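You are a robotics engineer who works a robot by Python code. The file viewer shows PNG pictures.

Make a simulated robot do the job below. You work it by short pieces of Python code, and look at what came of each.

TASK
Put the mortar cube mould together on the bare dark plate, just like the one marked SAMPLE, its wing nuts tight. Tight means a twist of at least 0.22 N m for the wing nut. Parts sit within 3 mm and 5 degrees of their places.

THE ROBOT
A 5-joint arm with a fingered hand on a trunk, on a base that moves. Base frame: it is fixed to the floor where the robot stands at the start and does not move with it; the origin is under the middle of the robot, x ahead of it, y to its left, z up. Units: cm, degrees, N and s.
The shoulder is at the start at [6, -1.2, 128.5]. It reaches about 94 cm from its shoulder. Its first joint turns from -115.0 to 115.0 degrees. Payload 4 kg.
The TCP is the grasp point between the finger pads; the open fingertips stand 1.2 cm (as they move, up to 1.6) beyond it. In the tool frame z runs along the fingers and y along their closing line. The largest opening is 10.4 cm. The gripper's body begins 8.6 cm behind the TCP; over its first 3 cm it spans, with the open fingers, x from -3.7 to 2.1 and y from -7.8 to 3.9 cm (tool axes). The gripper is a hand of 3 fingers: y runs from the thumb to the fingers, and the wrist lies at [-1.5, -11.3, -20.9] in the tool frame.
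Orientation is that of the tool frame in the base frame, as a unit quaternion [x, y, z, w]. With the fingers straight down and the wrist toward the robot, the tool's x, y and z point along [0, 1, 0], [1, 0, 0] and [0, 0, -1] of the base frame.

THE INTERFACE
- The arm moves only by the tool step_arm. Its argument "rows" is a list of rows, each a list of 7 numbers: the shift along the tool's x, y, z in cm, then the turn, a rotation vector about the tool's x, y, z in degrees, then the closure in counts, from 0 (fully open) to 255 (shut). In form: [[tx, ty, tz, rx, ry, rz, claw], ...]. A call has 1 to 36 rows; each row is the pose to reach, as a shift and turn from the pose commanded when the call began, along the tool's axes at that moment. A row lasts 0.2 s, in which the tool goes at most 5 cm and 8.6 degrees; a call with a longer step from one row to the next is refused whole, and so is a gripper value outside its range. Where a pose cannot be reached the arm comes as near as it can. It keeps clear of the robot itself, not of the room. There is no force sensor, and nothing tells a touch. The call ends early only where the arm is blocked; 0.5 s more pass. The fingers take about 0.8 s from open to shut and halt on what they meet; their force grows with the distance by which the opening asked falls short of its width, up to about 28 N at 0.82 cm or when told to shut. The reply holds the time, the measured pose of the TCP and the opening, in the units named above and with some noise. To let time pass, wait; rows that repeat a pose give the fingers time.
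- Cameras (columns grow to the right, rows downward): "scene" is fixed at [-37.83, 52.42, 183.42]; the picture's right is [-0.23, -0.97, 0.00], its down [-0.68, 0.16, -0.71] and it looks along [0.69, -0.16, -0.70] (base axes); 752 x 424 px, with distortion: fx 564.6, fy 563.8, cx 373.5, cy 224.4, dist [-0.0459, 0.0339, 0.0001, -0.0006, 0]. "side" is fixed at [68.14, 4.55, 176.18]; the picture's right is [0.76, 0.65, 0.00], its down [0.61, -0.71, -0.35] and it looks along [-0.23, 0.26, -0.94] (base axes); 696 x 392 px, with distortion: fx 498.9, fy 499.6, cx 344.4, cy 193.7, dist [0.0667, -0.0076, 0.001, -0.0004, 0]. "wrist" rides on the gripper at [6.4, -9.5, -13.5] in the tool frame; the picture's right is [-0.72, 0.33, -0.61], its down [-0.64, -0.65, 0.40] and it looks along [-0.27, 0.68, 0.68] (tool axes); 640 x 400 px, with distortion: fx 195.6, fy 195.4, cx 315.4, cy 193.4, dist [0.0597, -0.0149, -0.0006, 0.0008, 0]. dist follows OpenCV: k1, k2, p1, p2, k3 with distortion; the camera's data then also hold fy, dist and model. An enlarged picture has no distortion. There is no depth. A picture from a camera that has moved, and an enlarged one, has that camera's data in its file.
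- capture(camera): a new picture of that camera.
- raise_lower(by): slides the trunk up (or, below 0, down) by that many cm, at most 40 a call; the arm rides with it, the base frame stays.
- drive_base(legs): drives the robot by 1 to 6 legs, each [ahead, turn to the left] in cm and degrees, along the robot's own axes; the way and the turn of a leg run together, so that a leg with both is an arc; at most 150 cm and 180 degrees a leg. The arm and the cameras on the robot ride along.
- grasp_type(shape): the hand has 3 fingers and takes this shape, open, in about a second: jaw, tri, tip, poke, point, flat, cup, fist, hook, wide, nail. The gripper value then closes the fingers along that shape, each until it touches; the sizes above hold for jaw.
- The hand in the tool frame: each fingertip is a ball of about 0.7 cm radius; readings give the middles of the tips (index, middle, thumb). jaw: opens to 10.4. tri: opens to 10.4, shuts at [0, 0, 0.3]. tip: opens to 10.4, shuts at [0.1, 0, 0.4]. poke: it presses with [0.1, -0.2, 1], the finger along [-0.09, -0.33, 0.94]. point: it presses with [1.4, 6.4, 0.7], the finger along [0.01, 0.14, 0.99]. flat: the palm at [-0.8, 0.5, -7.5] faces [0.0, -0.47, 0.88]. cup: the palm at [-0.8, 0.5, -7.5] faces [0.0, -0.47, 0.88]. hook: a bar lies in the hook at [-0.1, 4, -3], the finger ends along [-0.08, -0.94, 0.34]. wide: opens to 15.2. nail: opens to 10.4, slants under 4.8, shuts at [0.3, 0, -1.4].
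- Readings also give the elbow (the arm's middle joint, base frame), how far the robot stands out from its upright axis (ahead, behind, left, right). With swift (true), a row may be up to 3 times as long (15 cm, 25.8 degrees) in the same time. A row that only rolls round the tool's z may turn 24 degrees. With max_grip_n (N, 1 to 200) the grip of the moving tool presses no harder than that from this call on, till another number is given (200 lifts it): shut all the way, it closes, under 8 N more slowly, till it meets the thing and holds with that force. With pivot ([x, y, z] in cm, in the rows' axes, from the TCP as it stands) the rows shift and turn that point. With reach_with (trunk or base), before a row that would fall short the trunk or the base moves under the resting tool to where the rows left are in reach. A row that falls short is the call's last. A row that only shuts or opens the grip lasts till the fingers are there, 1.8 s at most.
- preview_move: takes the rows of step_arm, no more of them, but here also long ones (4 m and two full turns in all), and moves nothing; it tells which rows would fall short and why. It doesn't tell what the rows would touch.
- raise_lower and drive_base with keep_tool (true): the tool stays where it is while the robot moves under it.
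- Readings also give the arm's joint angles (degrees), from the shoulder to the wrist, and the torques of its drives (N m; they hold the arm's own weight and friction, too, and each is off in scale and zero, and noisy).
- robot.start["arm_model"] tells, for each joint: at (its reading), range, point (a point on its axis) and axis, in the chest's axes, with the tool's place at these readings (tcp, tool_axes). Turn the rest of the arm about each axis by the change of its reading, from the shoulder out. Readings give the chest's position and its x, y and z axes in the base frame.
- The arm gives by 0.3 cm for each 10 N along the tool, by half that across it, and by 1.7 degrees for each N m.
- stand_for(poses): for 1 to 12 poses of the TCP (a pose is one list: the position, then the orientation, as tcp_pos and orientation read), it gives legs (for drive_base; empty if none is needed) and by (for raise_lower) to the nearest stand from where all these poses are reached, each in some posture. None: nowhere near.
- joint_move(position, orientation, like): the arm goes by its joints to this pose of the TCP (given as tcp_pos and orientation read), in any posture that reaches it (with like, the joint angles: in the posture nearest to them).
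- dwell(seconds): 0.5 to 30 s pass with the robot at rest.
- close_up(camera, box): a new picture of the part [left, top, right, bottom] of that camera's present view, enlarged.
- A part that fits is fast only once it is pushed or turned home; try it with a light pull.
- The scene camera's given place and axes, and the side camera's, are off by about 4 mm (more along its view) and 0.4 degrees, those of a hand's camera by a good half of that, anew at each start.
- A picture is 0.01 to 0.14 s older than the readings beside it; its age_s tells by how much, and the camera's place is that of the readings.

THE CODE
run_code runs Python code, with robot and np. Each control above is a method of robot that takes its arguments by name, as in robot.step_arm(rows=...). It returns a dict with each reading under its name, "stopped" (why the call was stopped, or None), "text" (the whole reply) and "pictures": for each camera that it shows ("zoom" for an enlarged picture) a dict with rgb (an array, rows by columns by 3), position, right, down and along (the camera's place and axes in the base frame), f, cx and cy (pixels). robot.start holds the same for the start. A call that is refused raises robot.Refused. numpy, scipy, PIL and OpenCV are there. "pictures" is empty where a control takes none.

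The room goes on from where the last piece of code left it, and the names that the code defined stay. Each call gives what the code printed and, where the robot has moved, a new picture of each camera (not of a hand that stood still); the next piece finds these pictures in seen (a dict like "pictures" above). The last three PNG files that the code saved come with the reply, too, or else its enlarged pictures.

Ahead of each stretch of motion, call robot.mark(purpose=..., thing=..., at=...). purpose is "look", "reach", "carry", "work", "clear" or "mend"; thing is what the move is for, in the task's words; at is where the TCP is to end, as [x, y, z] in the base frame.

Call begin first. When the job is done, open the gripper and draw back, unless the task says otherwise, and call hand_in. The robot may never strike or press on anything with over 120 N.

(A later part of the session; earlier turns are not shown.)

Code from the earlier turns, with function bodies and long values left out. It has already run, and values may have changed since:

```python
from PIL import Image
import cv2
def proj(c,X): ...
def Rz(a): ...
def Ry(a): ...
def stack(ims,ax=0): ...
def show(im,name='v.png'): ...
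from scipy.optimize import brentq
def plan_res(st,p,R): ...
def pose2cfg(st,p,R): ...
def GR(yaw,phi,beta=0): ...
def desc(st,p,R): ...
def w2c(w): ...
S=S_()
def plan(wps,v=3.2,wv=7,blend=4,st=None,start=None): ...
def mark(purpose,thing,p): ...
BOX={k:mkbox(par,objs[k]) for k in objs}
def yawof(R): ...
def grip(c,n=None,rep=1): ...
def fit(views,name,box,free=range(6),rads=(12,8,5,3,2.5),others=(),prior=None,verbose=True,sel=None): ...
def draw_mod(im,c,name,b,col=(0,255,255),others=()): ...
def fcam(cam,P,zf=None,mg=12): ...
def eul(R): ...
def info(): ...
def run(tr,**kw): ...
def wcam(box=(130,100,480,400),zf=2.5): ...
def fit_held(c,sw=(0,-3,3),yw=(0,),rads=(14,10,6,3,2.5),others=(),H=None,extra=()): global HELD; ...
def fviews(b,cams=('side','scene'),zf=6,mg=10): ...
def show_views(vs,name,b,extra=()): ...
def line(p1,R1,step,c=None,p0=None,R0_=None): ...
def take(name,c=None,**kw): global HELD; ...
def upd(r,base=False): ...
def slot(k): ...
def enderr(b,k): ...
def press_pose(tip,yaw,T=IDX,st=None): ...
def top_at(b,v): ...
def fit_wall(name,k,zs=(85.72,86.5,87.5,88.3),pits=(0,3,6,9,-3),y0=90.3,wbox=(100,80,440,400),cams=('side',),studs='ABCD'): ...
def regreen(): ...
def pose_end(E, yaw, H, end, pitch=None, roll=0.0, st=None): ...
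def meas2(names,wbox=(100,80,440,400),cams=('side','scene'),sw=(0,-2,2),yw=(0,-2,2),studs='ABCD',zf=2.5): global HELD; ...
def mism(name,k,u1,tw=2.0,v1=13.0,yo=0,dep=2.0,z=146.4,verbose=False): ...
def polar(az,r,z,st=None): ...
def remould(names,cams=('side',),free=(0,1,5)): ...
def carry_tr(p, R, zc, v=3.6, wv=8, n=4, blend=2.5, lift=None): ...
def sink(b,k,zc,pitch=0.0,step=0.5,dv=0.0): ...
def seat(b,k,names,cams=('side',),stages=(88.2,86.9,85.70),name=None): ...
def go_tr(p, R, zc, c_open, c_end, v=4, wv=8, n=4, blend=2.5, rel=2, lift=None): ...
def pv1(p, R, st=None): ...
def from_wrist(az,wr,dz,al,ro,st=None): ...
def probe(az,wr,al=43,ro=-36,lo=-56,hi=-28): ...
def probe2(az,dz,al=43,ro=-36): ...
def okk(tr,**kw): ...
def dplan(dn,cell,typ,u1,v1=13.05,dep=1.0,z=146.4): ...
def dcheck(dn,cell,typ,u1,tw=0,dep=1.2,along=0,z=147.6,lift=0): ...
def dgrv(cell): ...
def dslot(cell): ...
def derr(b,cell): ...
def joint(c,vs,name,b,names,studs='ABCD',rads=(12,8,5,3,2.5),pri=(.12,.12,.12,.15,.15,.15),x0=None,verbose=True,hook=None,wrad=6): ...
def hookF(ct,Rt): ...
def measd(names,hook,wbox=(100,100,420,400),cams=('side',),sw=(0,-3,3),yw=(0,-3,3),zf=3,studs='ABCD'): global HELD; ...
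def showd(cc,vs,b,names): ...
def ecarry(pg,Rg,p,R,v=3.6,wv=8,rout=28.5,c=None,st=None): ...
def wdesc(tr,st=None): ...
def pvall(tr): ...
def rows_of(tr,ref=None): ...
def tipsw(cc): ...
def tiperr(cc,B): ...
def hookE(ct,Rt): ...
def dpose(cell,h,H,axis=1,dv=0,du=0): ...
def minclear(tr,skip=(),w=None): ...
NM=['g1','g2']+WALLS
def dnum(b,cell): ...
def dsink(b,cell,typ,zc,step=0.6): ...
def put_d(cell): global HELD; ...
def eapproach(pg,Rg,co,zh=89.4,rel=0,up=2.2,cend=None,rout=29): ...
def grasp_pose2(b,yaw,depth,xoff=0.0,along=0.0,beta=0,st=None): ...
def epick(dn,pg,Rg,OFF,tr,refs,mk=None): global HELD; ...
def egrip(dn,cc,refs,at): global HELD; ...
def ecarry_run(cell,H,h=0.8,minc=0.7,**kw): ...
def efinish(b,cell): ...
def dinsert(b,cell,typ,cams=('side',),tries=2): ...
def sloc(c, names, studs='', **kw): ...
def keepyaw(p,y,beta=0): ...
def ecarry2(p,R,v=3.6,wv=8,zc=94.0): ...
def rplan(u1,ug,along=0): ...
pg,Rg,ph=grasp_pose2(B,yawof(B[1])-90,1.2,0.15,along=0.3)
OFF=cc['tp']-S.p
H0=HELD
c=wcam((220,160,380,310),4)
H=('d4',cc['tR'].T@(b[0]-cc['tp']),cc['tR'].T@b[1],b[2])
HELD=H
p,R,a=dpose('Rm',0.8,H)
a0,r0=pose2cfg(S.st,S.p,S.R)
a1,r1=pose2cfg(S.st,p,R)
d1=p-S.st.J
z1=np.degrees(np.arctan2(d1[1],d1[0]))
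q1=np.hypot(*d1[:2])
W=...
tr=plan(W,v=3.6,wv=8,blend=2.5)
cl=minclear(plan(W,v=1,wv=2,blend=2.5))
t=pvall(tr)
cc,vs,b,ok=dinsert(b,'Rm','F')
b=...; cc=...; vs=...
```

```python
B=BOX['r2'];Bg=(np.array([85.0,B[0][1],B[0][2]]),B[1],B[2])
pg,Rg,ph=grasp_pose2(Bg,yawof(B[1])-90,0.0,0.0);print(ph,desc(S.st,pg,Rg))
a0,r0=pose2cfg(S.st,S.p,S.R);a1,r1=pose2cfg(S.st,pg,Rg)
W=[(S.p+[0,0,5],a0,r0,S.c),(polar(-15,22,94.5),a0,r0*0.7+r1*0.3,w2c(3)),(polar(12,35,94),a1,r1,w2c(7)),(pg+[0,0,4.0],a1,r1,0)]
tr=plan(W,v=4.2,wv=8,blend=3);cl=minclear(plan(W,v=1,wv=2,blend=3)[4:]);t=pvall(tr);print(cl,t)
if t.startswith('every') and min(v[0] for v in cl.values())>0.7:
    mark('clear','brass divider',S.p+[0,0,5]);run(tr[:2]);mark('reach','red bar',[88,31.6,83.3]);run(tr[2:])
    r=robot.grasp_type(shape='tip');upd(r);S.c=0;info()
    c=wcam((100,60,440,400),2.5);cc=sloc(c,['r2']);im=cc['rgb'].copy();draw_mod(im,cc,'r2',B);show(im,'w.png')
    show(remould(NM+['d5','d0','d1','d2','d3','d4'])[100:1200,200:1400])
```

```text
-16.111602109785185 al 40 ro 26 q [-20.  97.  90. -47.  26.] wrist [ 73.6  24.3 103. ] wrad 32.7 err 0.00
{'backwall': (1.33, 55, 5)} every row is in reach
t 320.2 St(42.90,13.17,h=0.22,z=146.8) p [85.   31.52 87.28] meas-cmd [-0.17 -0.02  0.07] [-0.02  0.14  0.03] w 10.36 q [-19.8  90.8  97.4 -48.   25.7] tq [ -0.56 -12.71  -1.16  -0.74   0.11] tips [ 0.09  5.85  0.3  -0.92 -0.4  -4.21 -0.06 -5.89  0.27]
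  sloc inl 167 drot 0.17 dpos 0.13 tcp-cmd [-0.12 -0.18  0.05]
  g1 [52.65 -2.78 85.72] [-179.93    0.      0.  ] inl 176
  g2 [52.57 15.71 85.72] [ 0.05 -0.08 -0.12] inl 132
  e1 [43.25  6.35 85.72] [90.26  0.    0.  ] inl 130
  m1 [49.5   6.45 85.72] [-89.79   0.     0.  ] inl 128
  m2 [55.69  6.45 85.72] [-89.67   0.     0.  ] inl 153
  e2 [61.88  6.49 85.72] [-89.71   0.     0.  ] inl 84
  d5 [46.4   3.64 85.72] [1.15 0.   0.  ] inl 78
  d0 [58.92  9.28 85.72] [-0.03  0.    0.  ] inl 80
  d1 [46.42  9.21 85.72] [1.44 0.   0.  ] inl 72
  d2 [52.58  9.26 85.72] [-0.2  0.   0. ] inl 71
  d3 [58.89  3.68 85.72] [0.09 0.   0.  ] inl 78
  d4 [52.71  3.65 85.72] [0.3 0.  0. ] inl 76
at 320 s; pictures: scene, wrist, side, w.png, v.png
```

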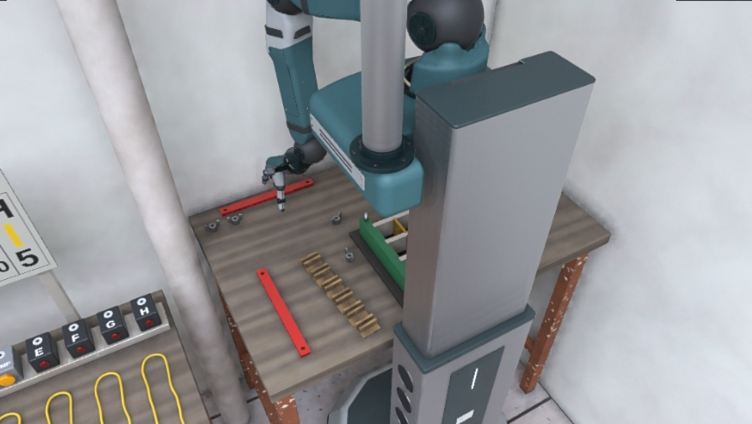

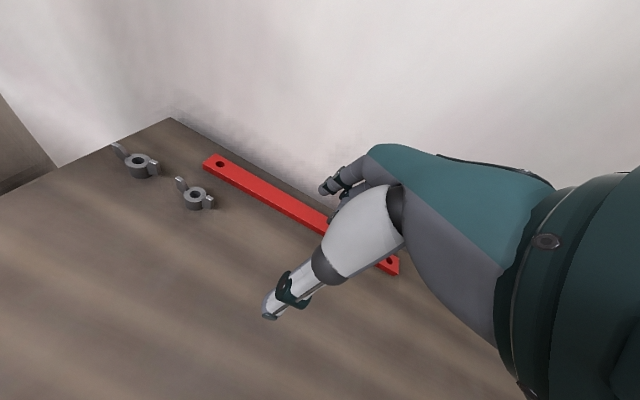

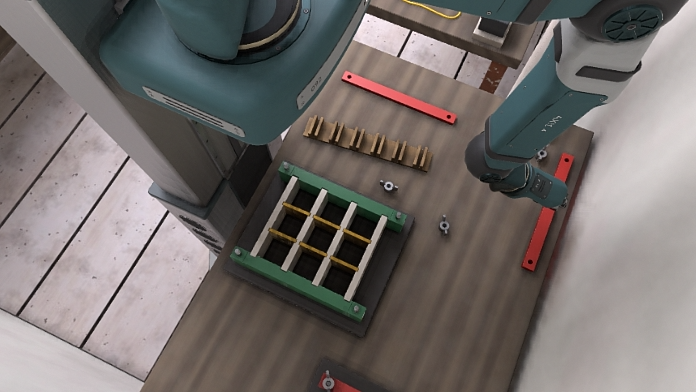

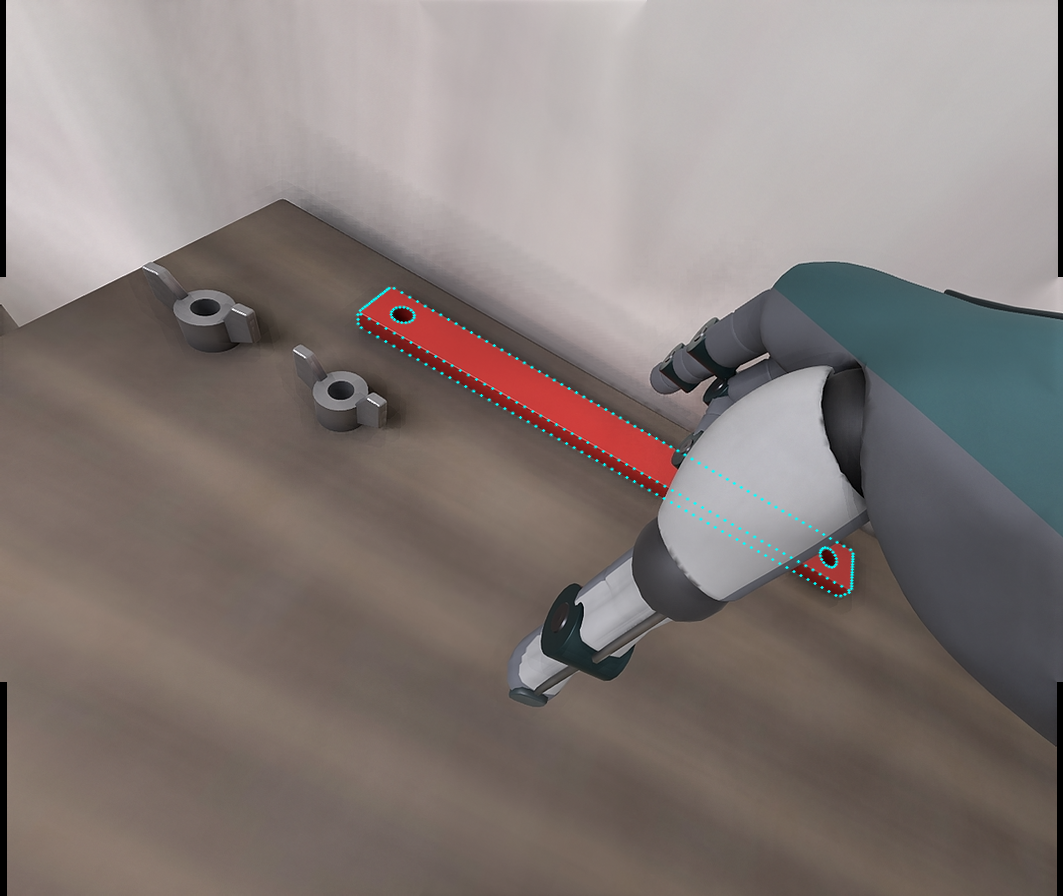

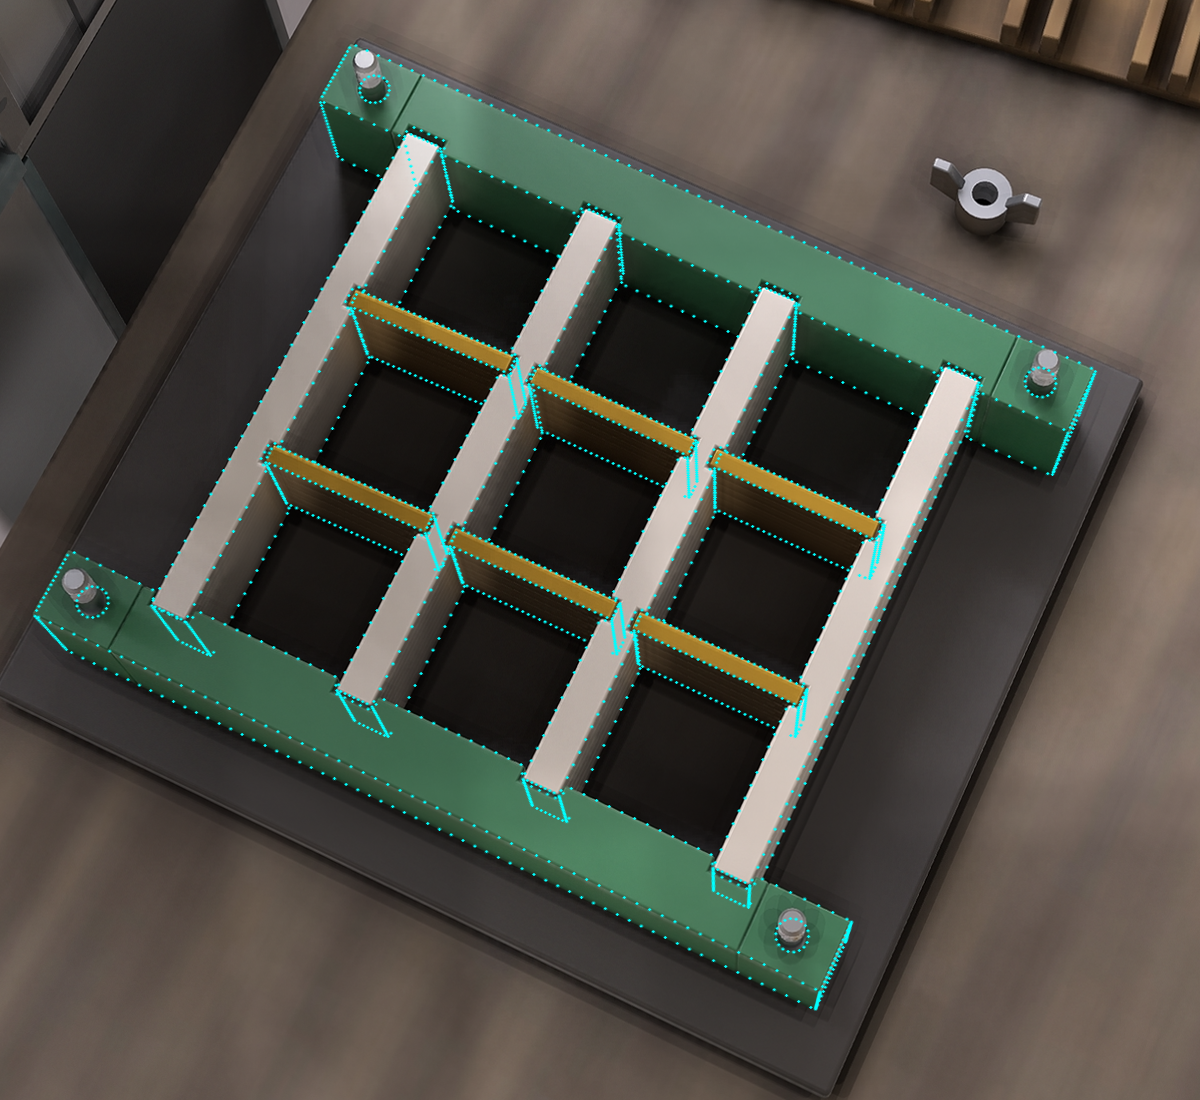

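```python
OFF=cc['tp']-S.p;OFF=np.array([-0.05,-0.14,0.03]);yb=yawof(B[1])-90
def rp(u,z):
    tip=np.array([u,B[0][1]+ (u-B[0][0])*np.tan(np.radians(yb)),z])-OFF
    f=lambda ph:(lambda R:(tip-R@np.array([0.03,0,0.33]),R))(GR(yb,ph));ph=brentq(lambda ph:plan_res(S.st,*f(ph)),-60,60);return f(ph)
zt=82.95
p1,R1=rp(86.15,86.0);p2,R2=rp(86.15,zt)
tr=line(p1,R1,1.2)+line(p2,R2,0.8,p0=p1,R0_=R1);print(pvall(tr));run(tr);info()
c=wcam((100,60,440,400),2.5);cc=sloc(c,['r2']);T=tipsw(cc);print(T)
ims=[]
for k in('side','scene'):
    w=fcam(k,np.array([[79,29,82],[94,34,92]]),6,10);i2=w['rgb'].copy()
    for q in proj(w,T[[0,2]]): cv2.circle(i2,(int(q[0]),int(q[1])),int(0.7*w['f']/np.linalg.norm(w['C']-B[0])),(255,255,0),1)
    ims.append(i2)
im=wcam((270,140,390,230),5)['rgb'];show(stack([stack(ims,0),im],1))
```

```text
every row is in reach
t 322.1 St(42.91,13.18,h=0.22,z=146.8) p [86.2  31.64 83.23] meas-cmd [-0.06  0.17  0.12] [ 0.05  0.1  -0.07] w 10.36 q [-19.5  97.6  87.2 -44.6  25.4] tq [ -0.6  -12.42  -1.92  -0.73   0.13] tips [-0.01  5.78  0.29 -0.86 -0.3  -4.67 -0.06 -5.89  0.27]
  sloc inl 137 drot 0.11 dpos 0.18 tcp-cmd [ 0.05 -0.03  0.01]
[[92.02 31.65 82.93]
 [85.95 29.5  87.49]
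 [80.35 31.65 82.98]]
at 322 s; pictures: scene, wrist, side
```

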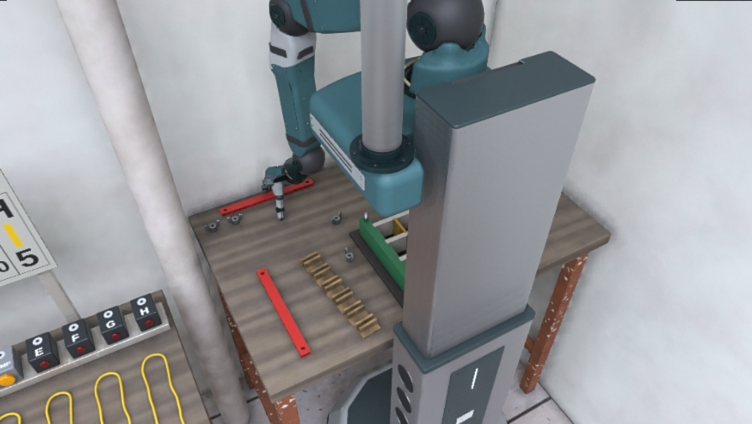

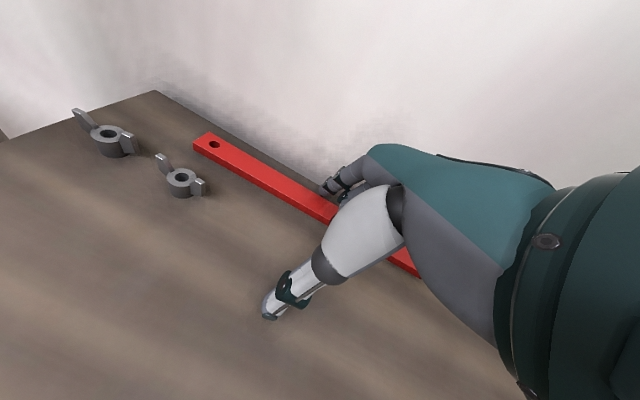

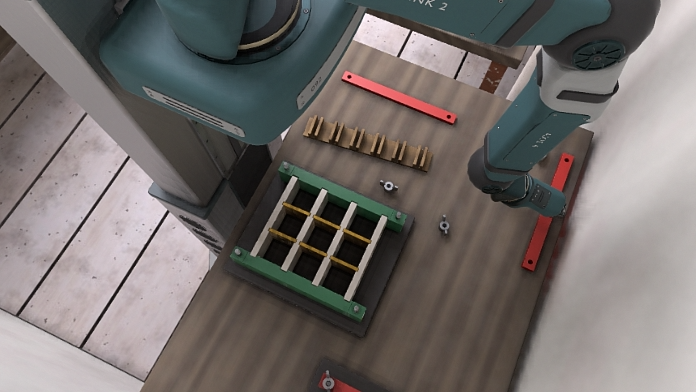

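```python
OFF=np.array([0.03,-0.05,0.02])
ws=[9.2,8.0,6.8,5.6,4.4,3.3,2.4,1.6,1.0,1.0];us=[86.3,86.55,86.8,87.1,87.4,87.65,87.85,87.95,87.95,87.95]
tr=[(*rp(u,zt+0.02),w2c(w)) for u,w in zip(us,ws)]
run(tr,max_grip_n=20);info()
c=wcam((100,60,440,400),2.5)
b0=(np.array([87.95,31.6,82.54]),B[1],B[2]);vs=fviews(b0);b=fit(vs,'r2',b0,rads=(16,10,6,3,2.5));print(b[0],eul(b[1]));BOX['r2']=b
cc=sloc(c,['r2']);T=tiperr(cc,b)
show_views(vs,'r2',b);Image.open('v.png').save('a.png');show(wcam((250,150,390,290),5)['rgb'],'b.png')
```

```text
t 325.0 St(42.91,13.18,h=0.22,z=146.8) p [87.92 31.54 83.26] meas-cmd [-0.11 -0.03 -0.  ] [-0.04  0.11  0.  ] w 2.1 q [-18.7  97.5  84.8 -41.6  24.3] tq [ -0.12 -13.43  -2.38  -0.79   0.01] tips [ 0.25  1.41  0.35 -0.93 -0.23 -5.88  0.06 -1.69  0.13]
 fit r2 [-0.19  0.03 -0.02 -0.06 -0.72 -0.5 ] sd [0.   0.01 0.01 0.05 0.32 0.03] n [169, 176] med 0.16 inl 346
[87.76 31.63 82.52] [89.25  0.06 -0.72]
  sloc inl 171 drot 0.58 dpos 0.12 tcp-cmd [-0.12 -0.16  0.02]
  index [ 0.1  -1.46  0.48] thumb [-0.18  1.64  0.66]
at 325 s; pictures: scene, wrist, side, v.png, a.png, b.png
```

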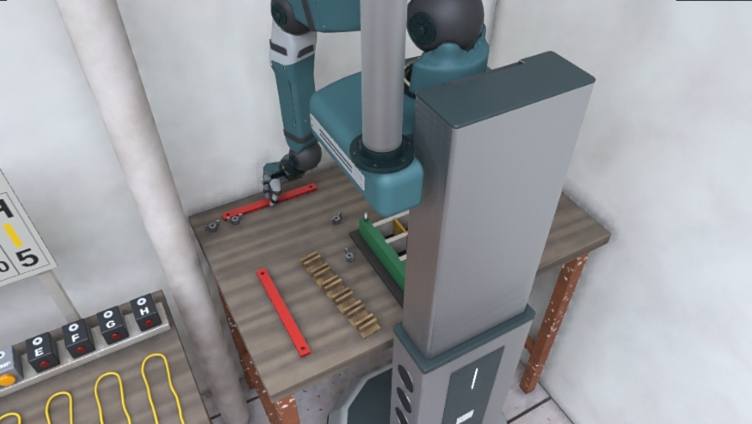

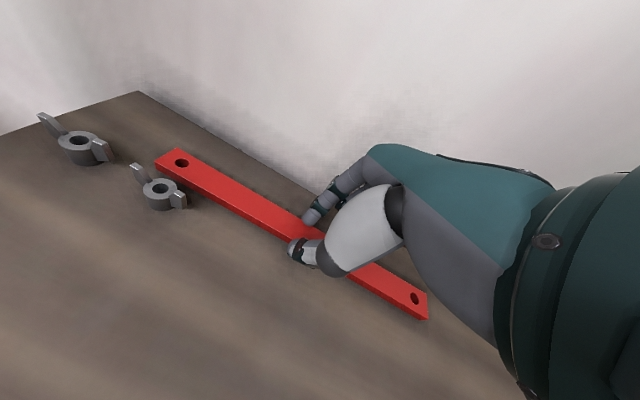

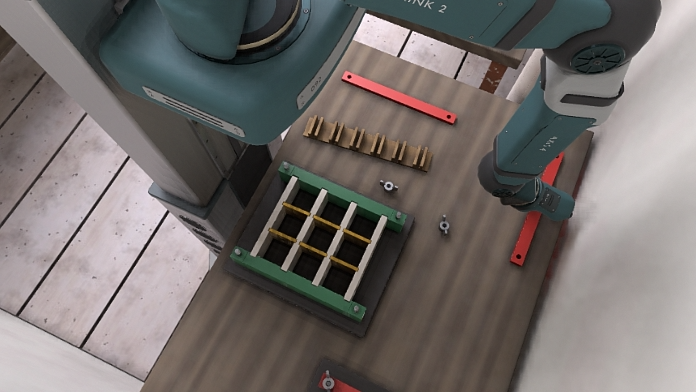

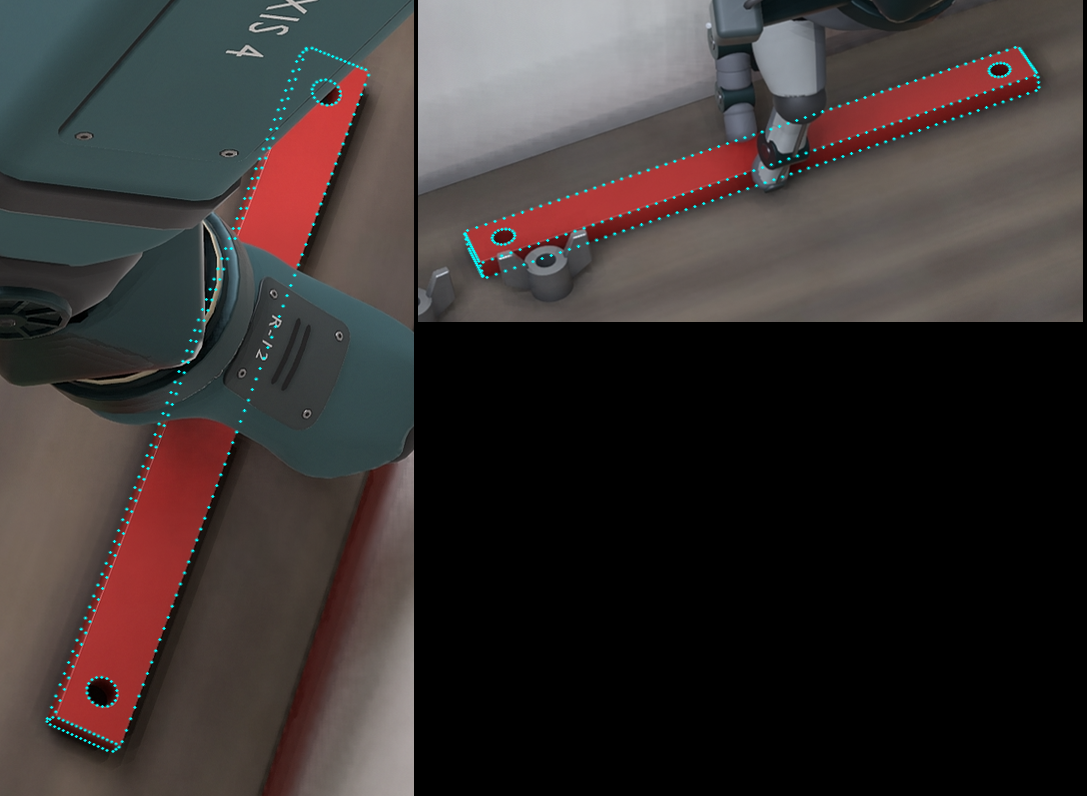

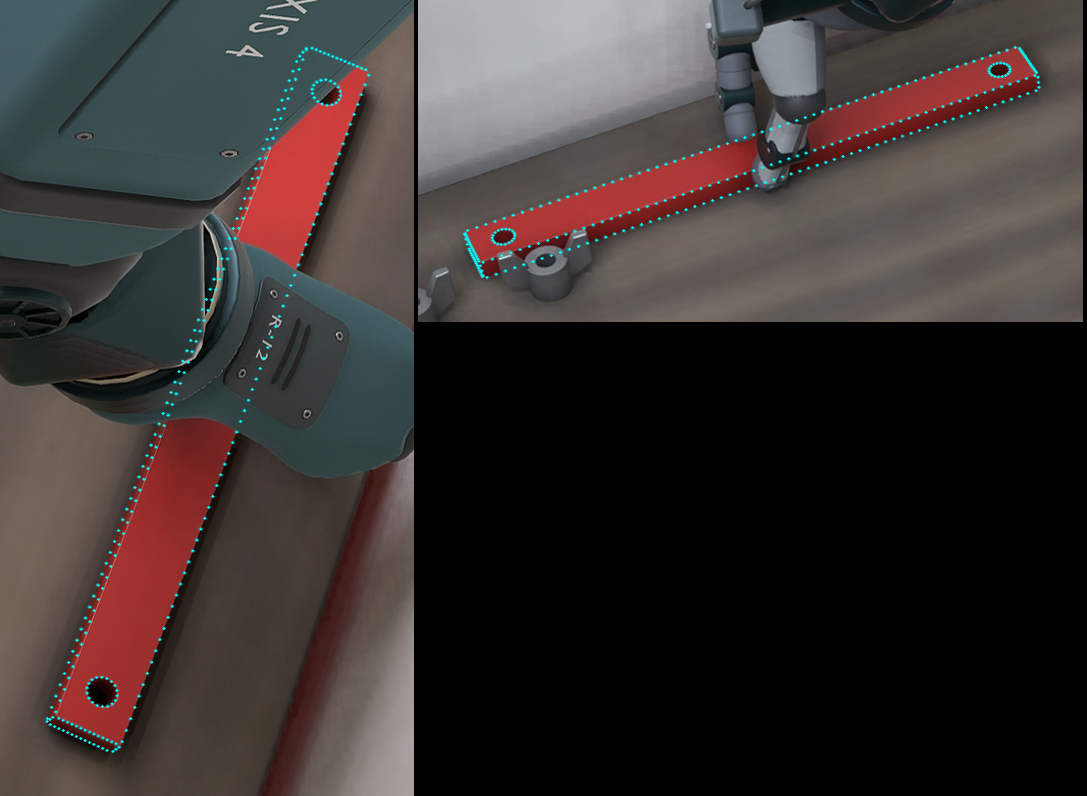

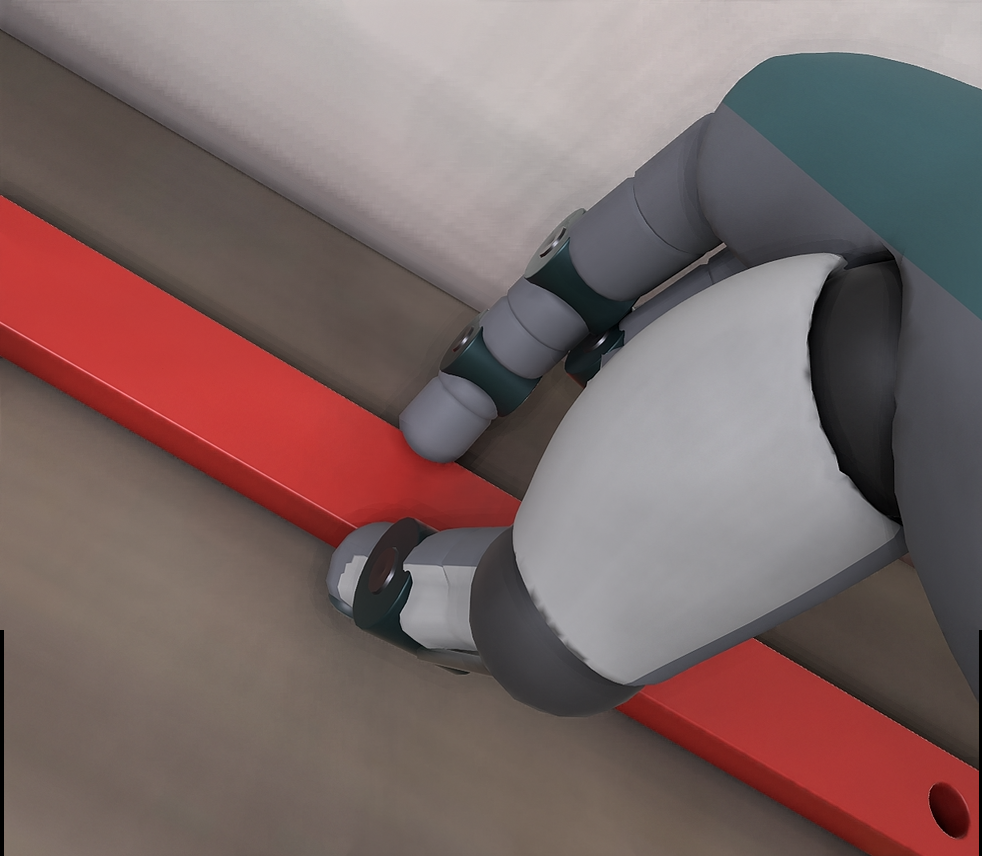

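```python
B=b;yb=yawof(b[1])-90;OFF=np.array([-0.08,-0.08,0.01])
def rp(u,z,beta=0):
    tip=np.array([u,B[0][1],z])-OFF
    f=lambda ph:(lambda R:(tip-R@np.array([0.03,0,0.33]),R))(GR(yb,ph,beta));ph=brentq(lambda ph:plan_res(S.st,*f(ph)),-60,60);return f(ph)
p1,R1=rp(B[0][0]+0.05,82.73,-1.5);print(p1-S.p)
run([(S.p,S.R,w2c(2.9))]*2+[(p1,R1,w2c(2.9))]*2+[(p1,R1,w2c(2.0)),(p1,R1,w2c(1.0)),(p1,R1,w2c(1.0))]);info()
c=wcam((100,60,440,400),2.5)
vs=fviews(B);b=fit(vs,'r2',B,rads=(10,6,3,2.5));print(b[0],eul(b[1]));BOX['r2']=b
cc=sloc(c,['r2']);T=tiperr(cc,b);show(wcam((250,150,390,290),5)['rgb'],'b.png')
```

```text
[-0.04  0.05 -0.23]
t 327.6 St(42.91,13.18,h=0.22,z=146.8) p [87.88 31.59 83.03] meas-cmd [-0.04  0.02  0.17] [-0.16  0.14  0.16] w 2.03 q [-18.8  98.3  84.8 -44.1  24.9] tq [ -0.2  -12.05  -2.06  -0.48  -0.01] tips [ 0.17  1.34  0.31 -0.97 -0.26 -5.68  0.06 -1.69  0.13]
 fit r2 [0.02 0.01 0.02 0.02 0.32 0.02] sd [0.   0.01 0.01 0.05 0.35 0.03] n [174, 175] med 0.14 inl 344
[87.78 31.64 82.54] [89.28  0.04 -0.41]
  sloc inl 175 drot 0.42 dpos 0.21 tcp-cmd [-0.13 -0.14  0.18]
  index [ 0.06 -1.33  0.45] thumb [-0.1   1.7   0.53]
at 328 s; pictures: scene, wrist, side, b.png
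```

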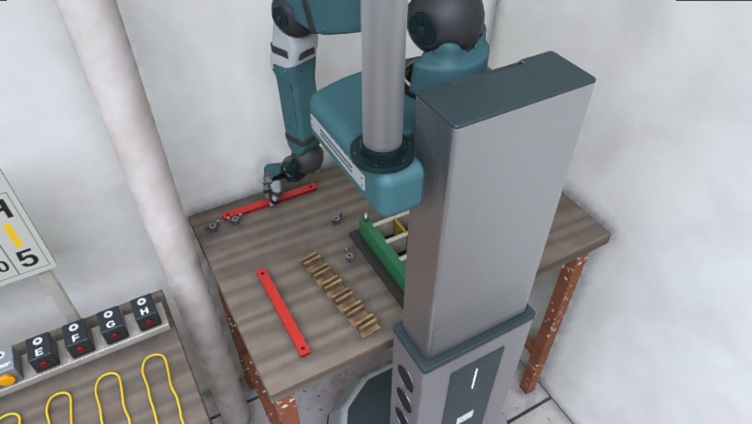

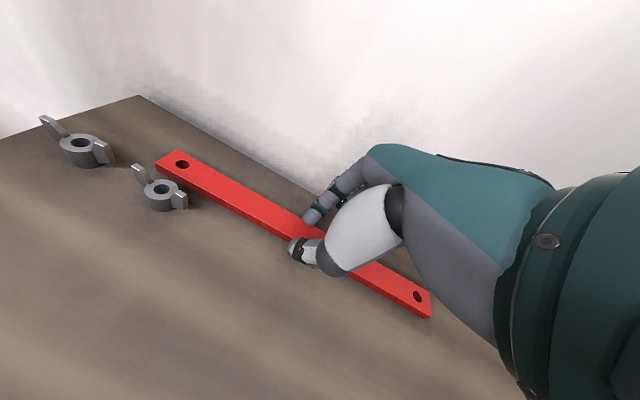

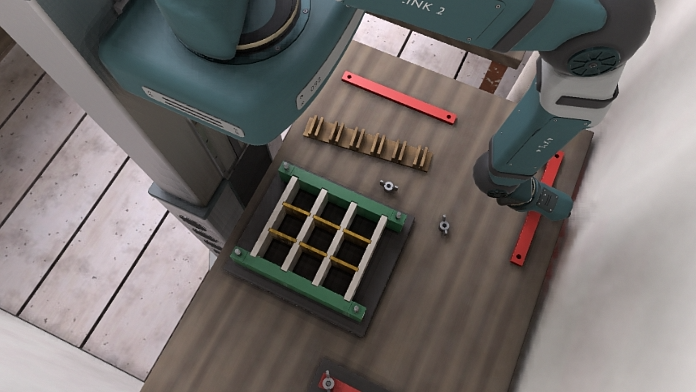

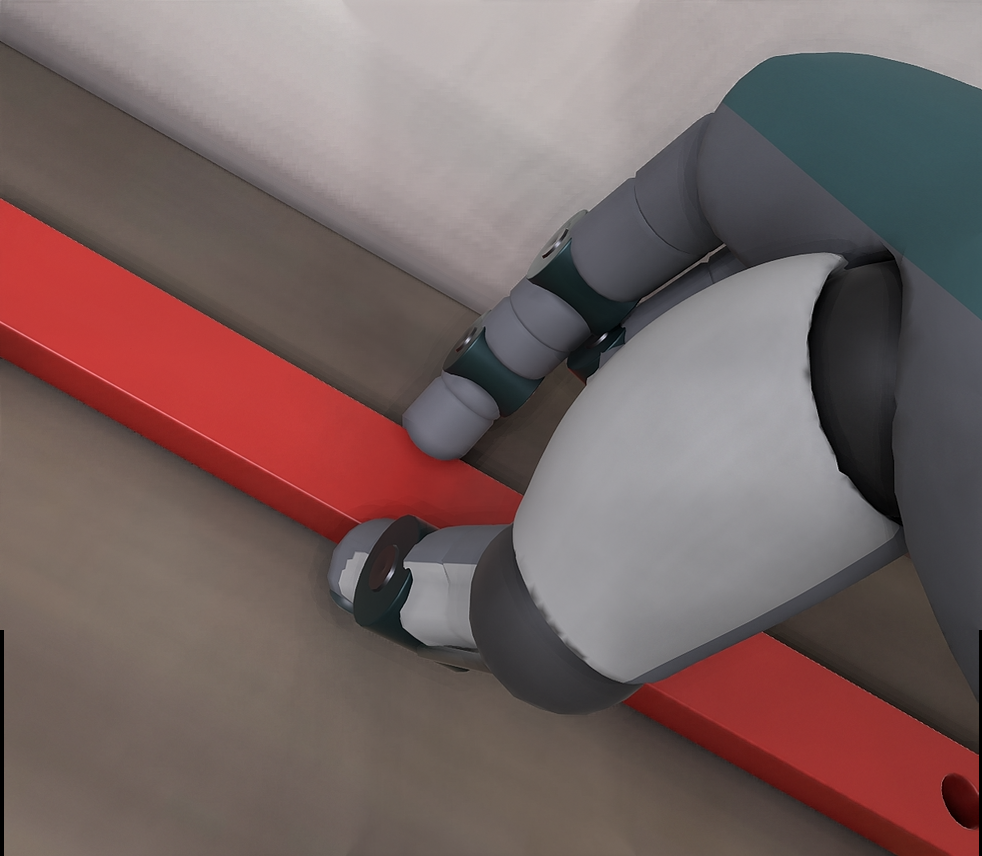

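```python
take('r2');HELD=(HELD[0],cc['tR'].T@(b[0]-cc['tp']),cc['tR'].T@b[1],b[2]);H0=HELD;mark('carry','red bar',[52.6,-2.7,89.4])
run(line(S.p+[0,0,1.4],S.R,0.35));info()
c=wcam((100,60,440,400),2.5);b0=(c['tp']+c['tR']@HELD[1],c['tR']@HELD[2],HELD[3]);vs=fviews(b0)
best=(-1,None)
for y in(0,-2,2,-4,4):
    for pit in(0,-2,2):
        try: bb=fit(vs,'r2',(b0[0],Rz(y)@b0[1]@Ry(pit)),rads=(16,10,6,3,2.5),verbose=False)
        except Exception: continue
        if fit.inl>best[0]: best=(fit.inl,bb)
b=best[1];print(best[0],b[0],eul(b[1]));cc,b=joint(c,vs,'r2',b,[],'',rads=(12,8,5,3,2.5),wrad=12);print(b[0],eul(b[1]));T=tiperr(cc,b)
HELD=('r2',cc['tR'].T@(b[0]-cc['tp']),cc['tR'].T@b[1],b[2]);print(H0[1],HELD[1])
show_views(vs,'r2',b);show(wcam((250,150,390,290),5)['rgb'],'b.png')
```

```text
t 329.1 St(42.91,13.18,h=0.22,z=146.8) p [87.88 31.59 84.43] meas-cmd [-0.04  0.05 -0.08] [-0.18 -0.02  0.13] w 0.87 q [-18.8  96.3  87.1 -44.5  24.8] tq [ -0.42 -12.8   -1.91  -0.71   0.11] tips [ 0.12  0.67  0.29 -0.88 -0.36 -5.3   0.   -0.86  0.11]
102 [87.58 31.61 84.04] [89.98  3.09  8.46]
 joint [-0.16 -0.01  0.13 -0.77  0.77 -0.89 -0.03 -0.15 -0.05 -0.02  0.04 -0.07] [('part', 36, 0.5), ('part', 66, 0.1), ('part', 25, 0.4)] inl 112 sd [0.01 0.02 0.02] in tool [-0.23 -0.64  0.26]
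[87.41 31.6  84.16] [89.14  3.86  9.22]
  index [ 0.35 -1.27  0.33] thumb [0.17 0.26 0.17]
[-0.   0.   0.7] [-0.23 -0.64  0.26]
at 329 s; pictures: scene, wrist, side, v.png, b.png
```

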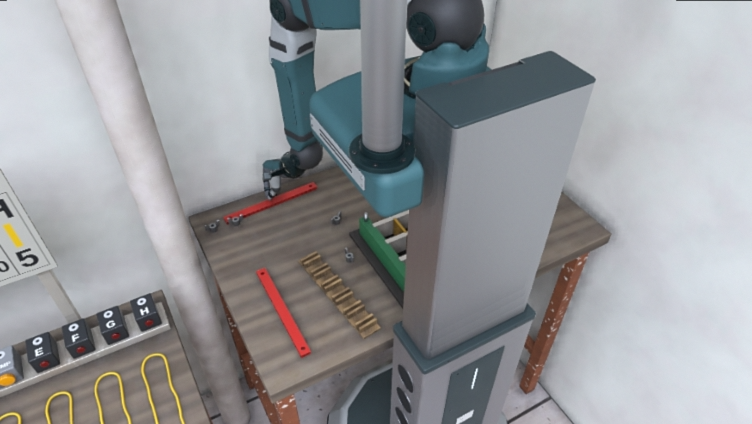

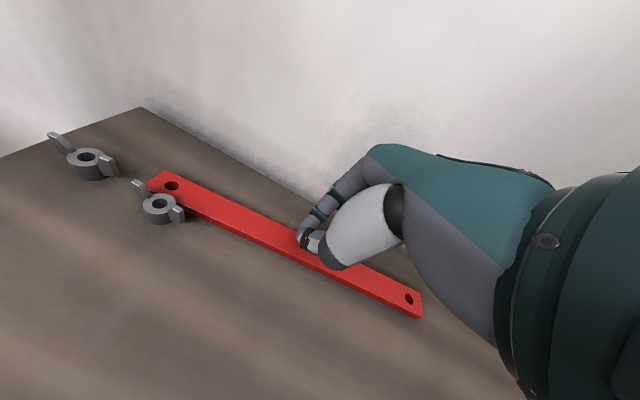

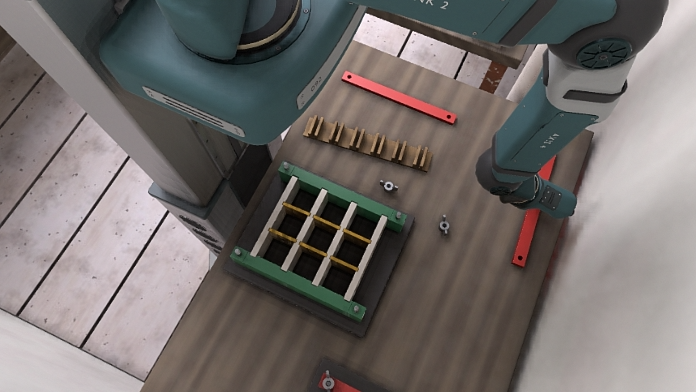

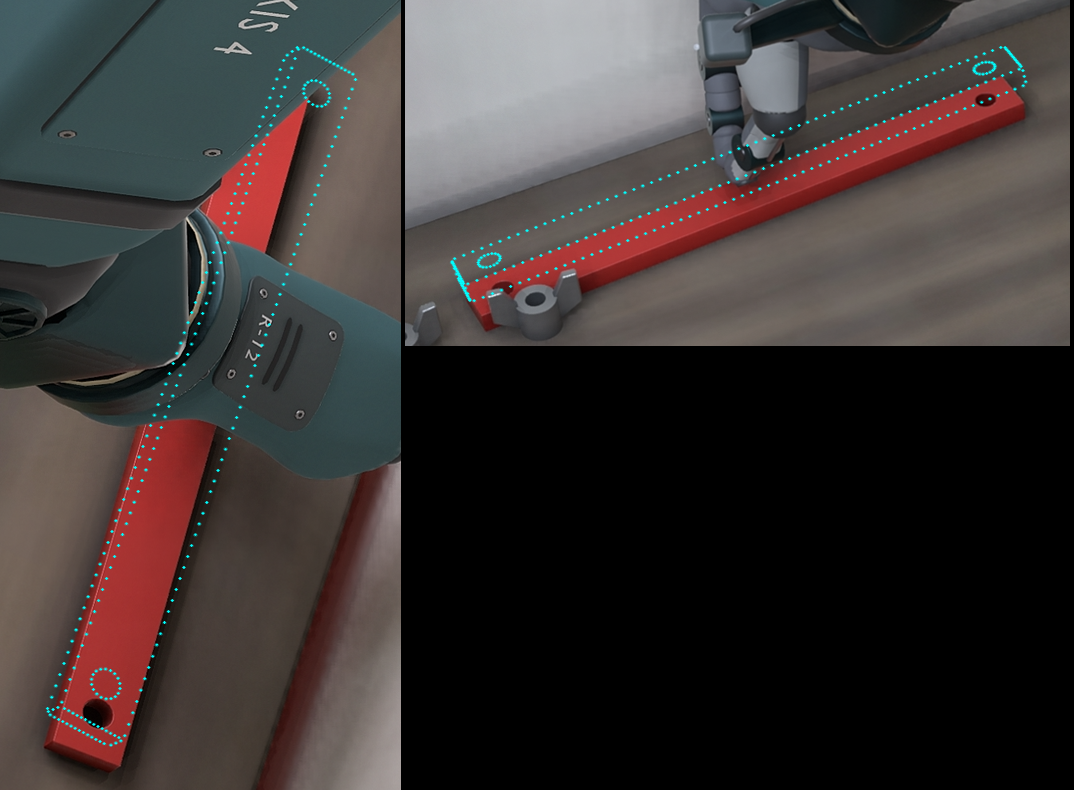

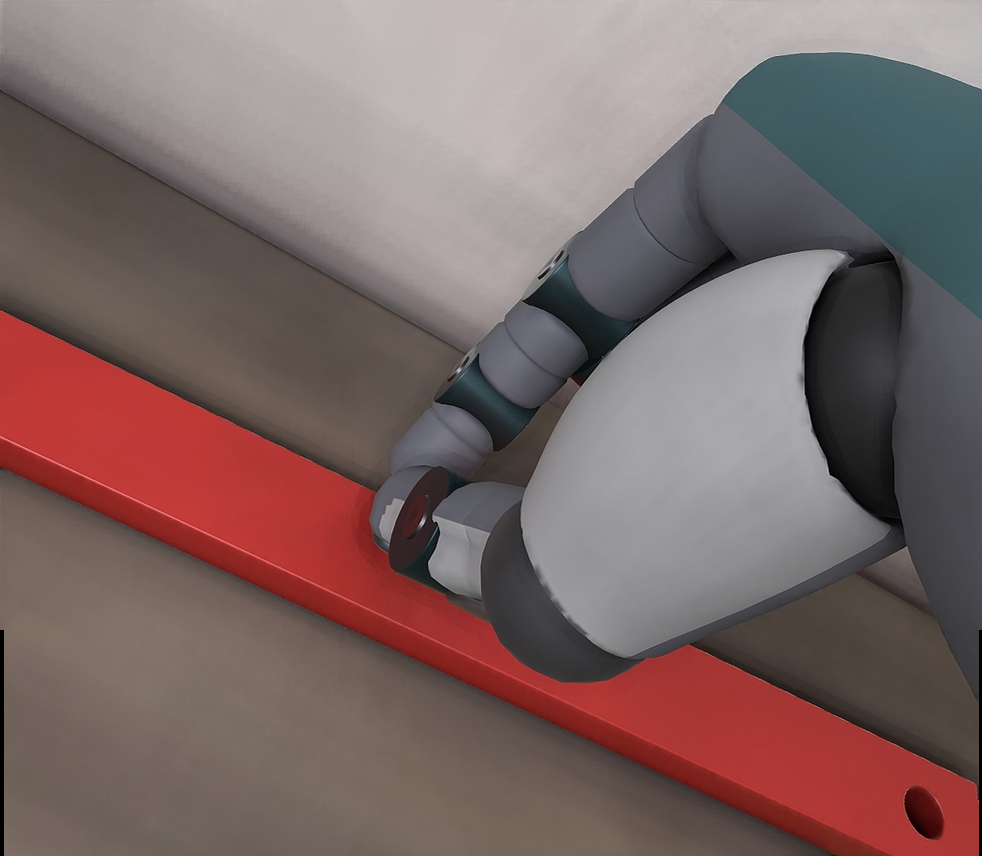

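```python
import inspect
HELD=None
best=None
for y0 in (90.5,92,93.5):
  for u0 in (87.2,87.5):
    b0=(np.array([u0,31.6,82.54]),Rz(y0),(25.96,2.19,0.91))
    if best is None: vs=fviews(b0)
    b=fit(vs,'r2',b0,free=(0,1,5))
    print(b[0],yawof(b[1]) if True else '',fit.inl)
    if best is None or fit.inl>best[0]: best=(fit.inl,b)
BOX['r2']=best[1]
show_views(vs,'r2',BOX['r2'])
info()
print(S.r['text'])
```

```text
fit r2 [ 0.05 -0.09  2.8 ] sd [0.   0.01 0.03] n [141, 155] med 0.19 inl 291
[87.25 31.51 82.54] 93.30476911243888 291
 fit r2 [-0.25 -0.09  2.8 ] sd [0.   0.01 0.03] n [144, 168] med 0.19 inl 310
[87.25 31.51 82.54] 93.30092717095916 310
 fit r2 [ 0.05 -0.09  1.31] sd [0.   0.01 0.03] n [143, 154] med 0.19 inl 291
[87.25 31.51 82.54] 93.30711207195597 291
 fit r2 [-0.25 -0.09  1.31] sd [0.   0.01 0.03] n [144, 155] med 0.18 inl 293
[87.25 31.51 82.54] 93.30575964505167 293
 fit r2 [ 0.05 -0.09 -0.19] sd [0.   0.01 0.03] n [139, 146] med 0.18 inl 279
[87.25 31.51 82.54] 93.3084391168092 279
 fit r2 [-0.25 -0.09 -0.19] sd [0.   0.01 0.03] n [143, 152] med 0.19 inl 289
[87.25 31.51 82.54] 93.30700110023598 289
t 329.1 St(42.91,13.18,h=0.22,z=146.8) p [87.88 31.59 84.43] meas-cmd [-0.04  0.05 -0.08] [-0.18 -0.02  0.13] w 0.87 q [-18.8  96.3  87.1 -44.5  24.8] tq [ -0.42 -12.8   -1.91  -0.71   0.11] tips [ 0.12  0.67  0.29 -0.88 -0.36 -5.3   0.   -0.86  0.11]
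time_s: 329.1
tcp_pos: [76.19, 53.96, 84.35]
orientation: [0.602, 0.786, 0.095, -0.102]
grip_width: 0.87
shape: tip
fingertips: [[0.12, 0.67, 0.29], [-0.88, -0.36, -5.3], [0.0, -0.86, 0.11]]
joint angles: [-18.8, 96.3, 0.0, 87.1, 0.0, -44.5, 24.8]
joint torques: [-0.42, -12.8, 0.1, -1.91, -0.06, -0.71, 0.11]
elbow: [65.3, 42.75, 139.37]
joints allow a turn about the tool's z of: [0.0, 0.0]
trunk travel left (down, up): [-98.1, 0.9]
robot x, y, heading: [32.0, 22.43, 15.7]
stands out: [55.1, 28.6, 32.6, 32.6]
chest position: [32.07, 22.57, 146.75]
chest axes: [[0.9626, 0.2709, -0.0001], [-0.2709, 0.9626, -0.0002], [0.0001, 0.0002, 1.0]]
at 329 s; pictures: v.png
```

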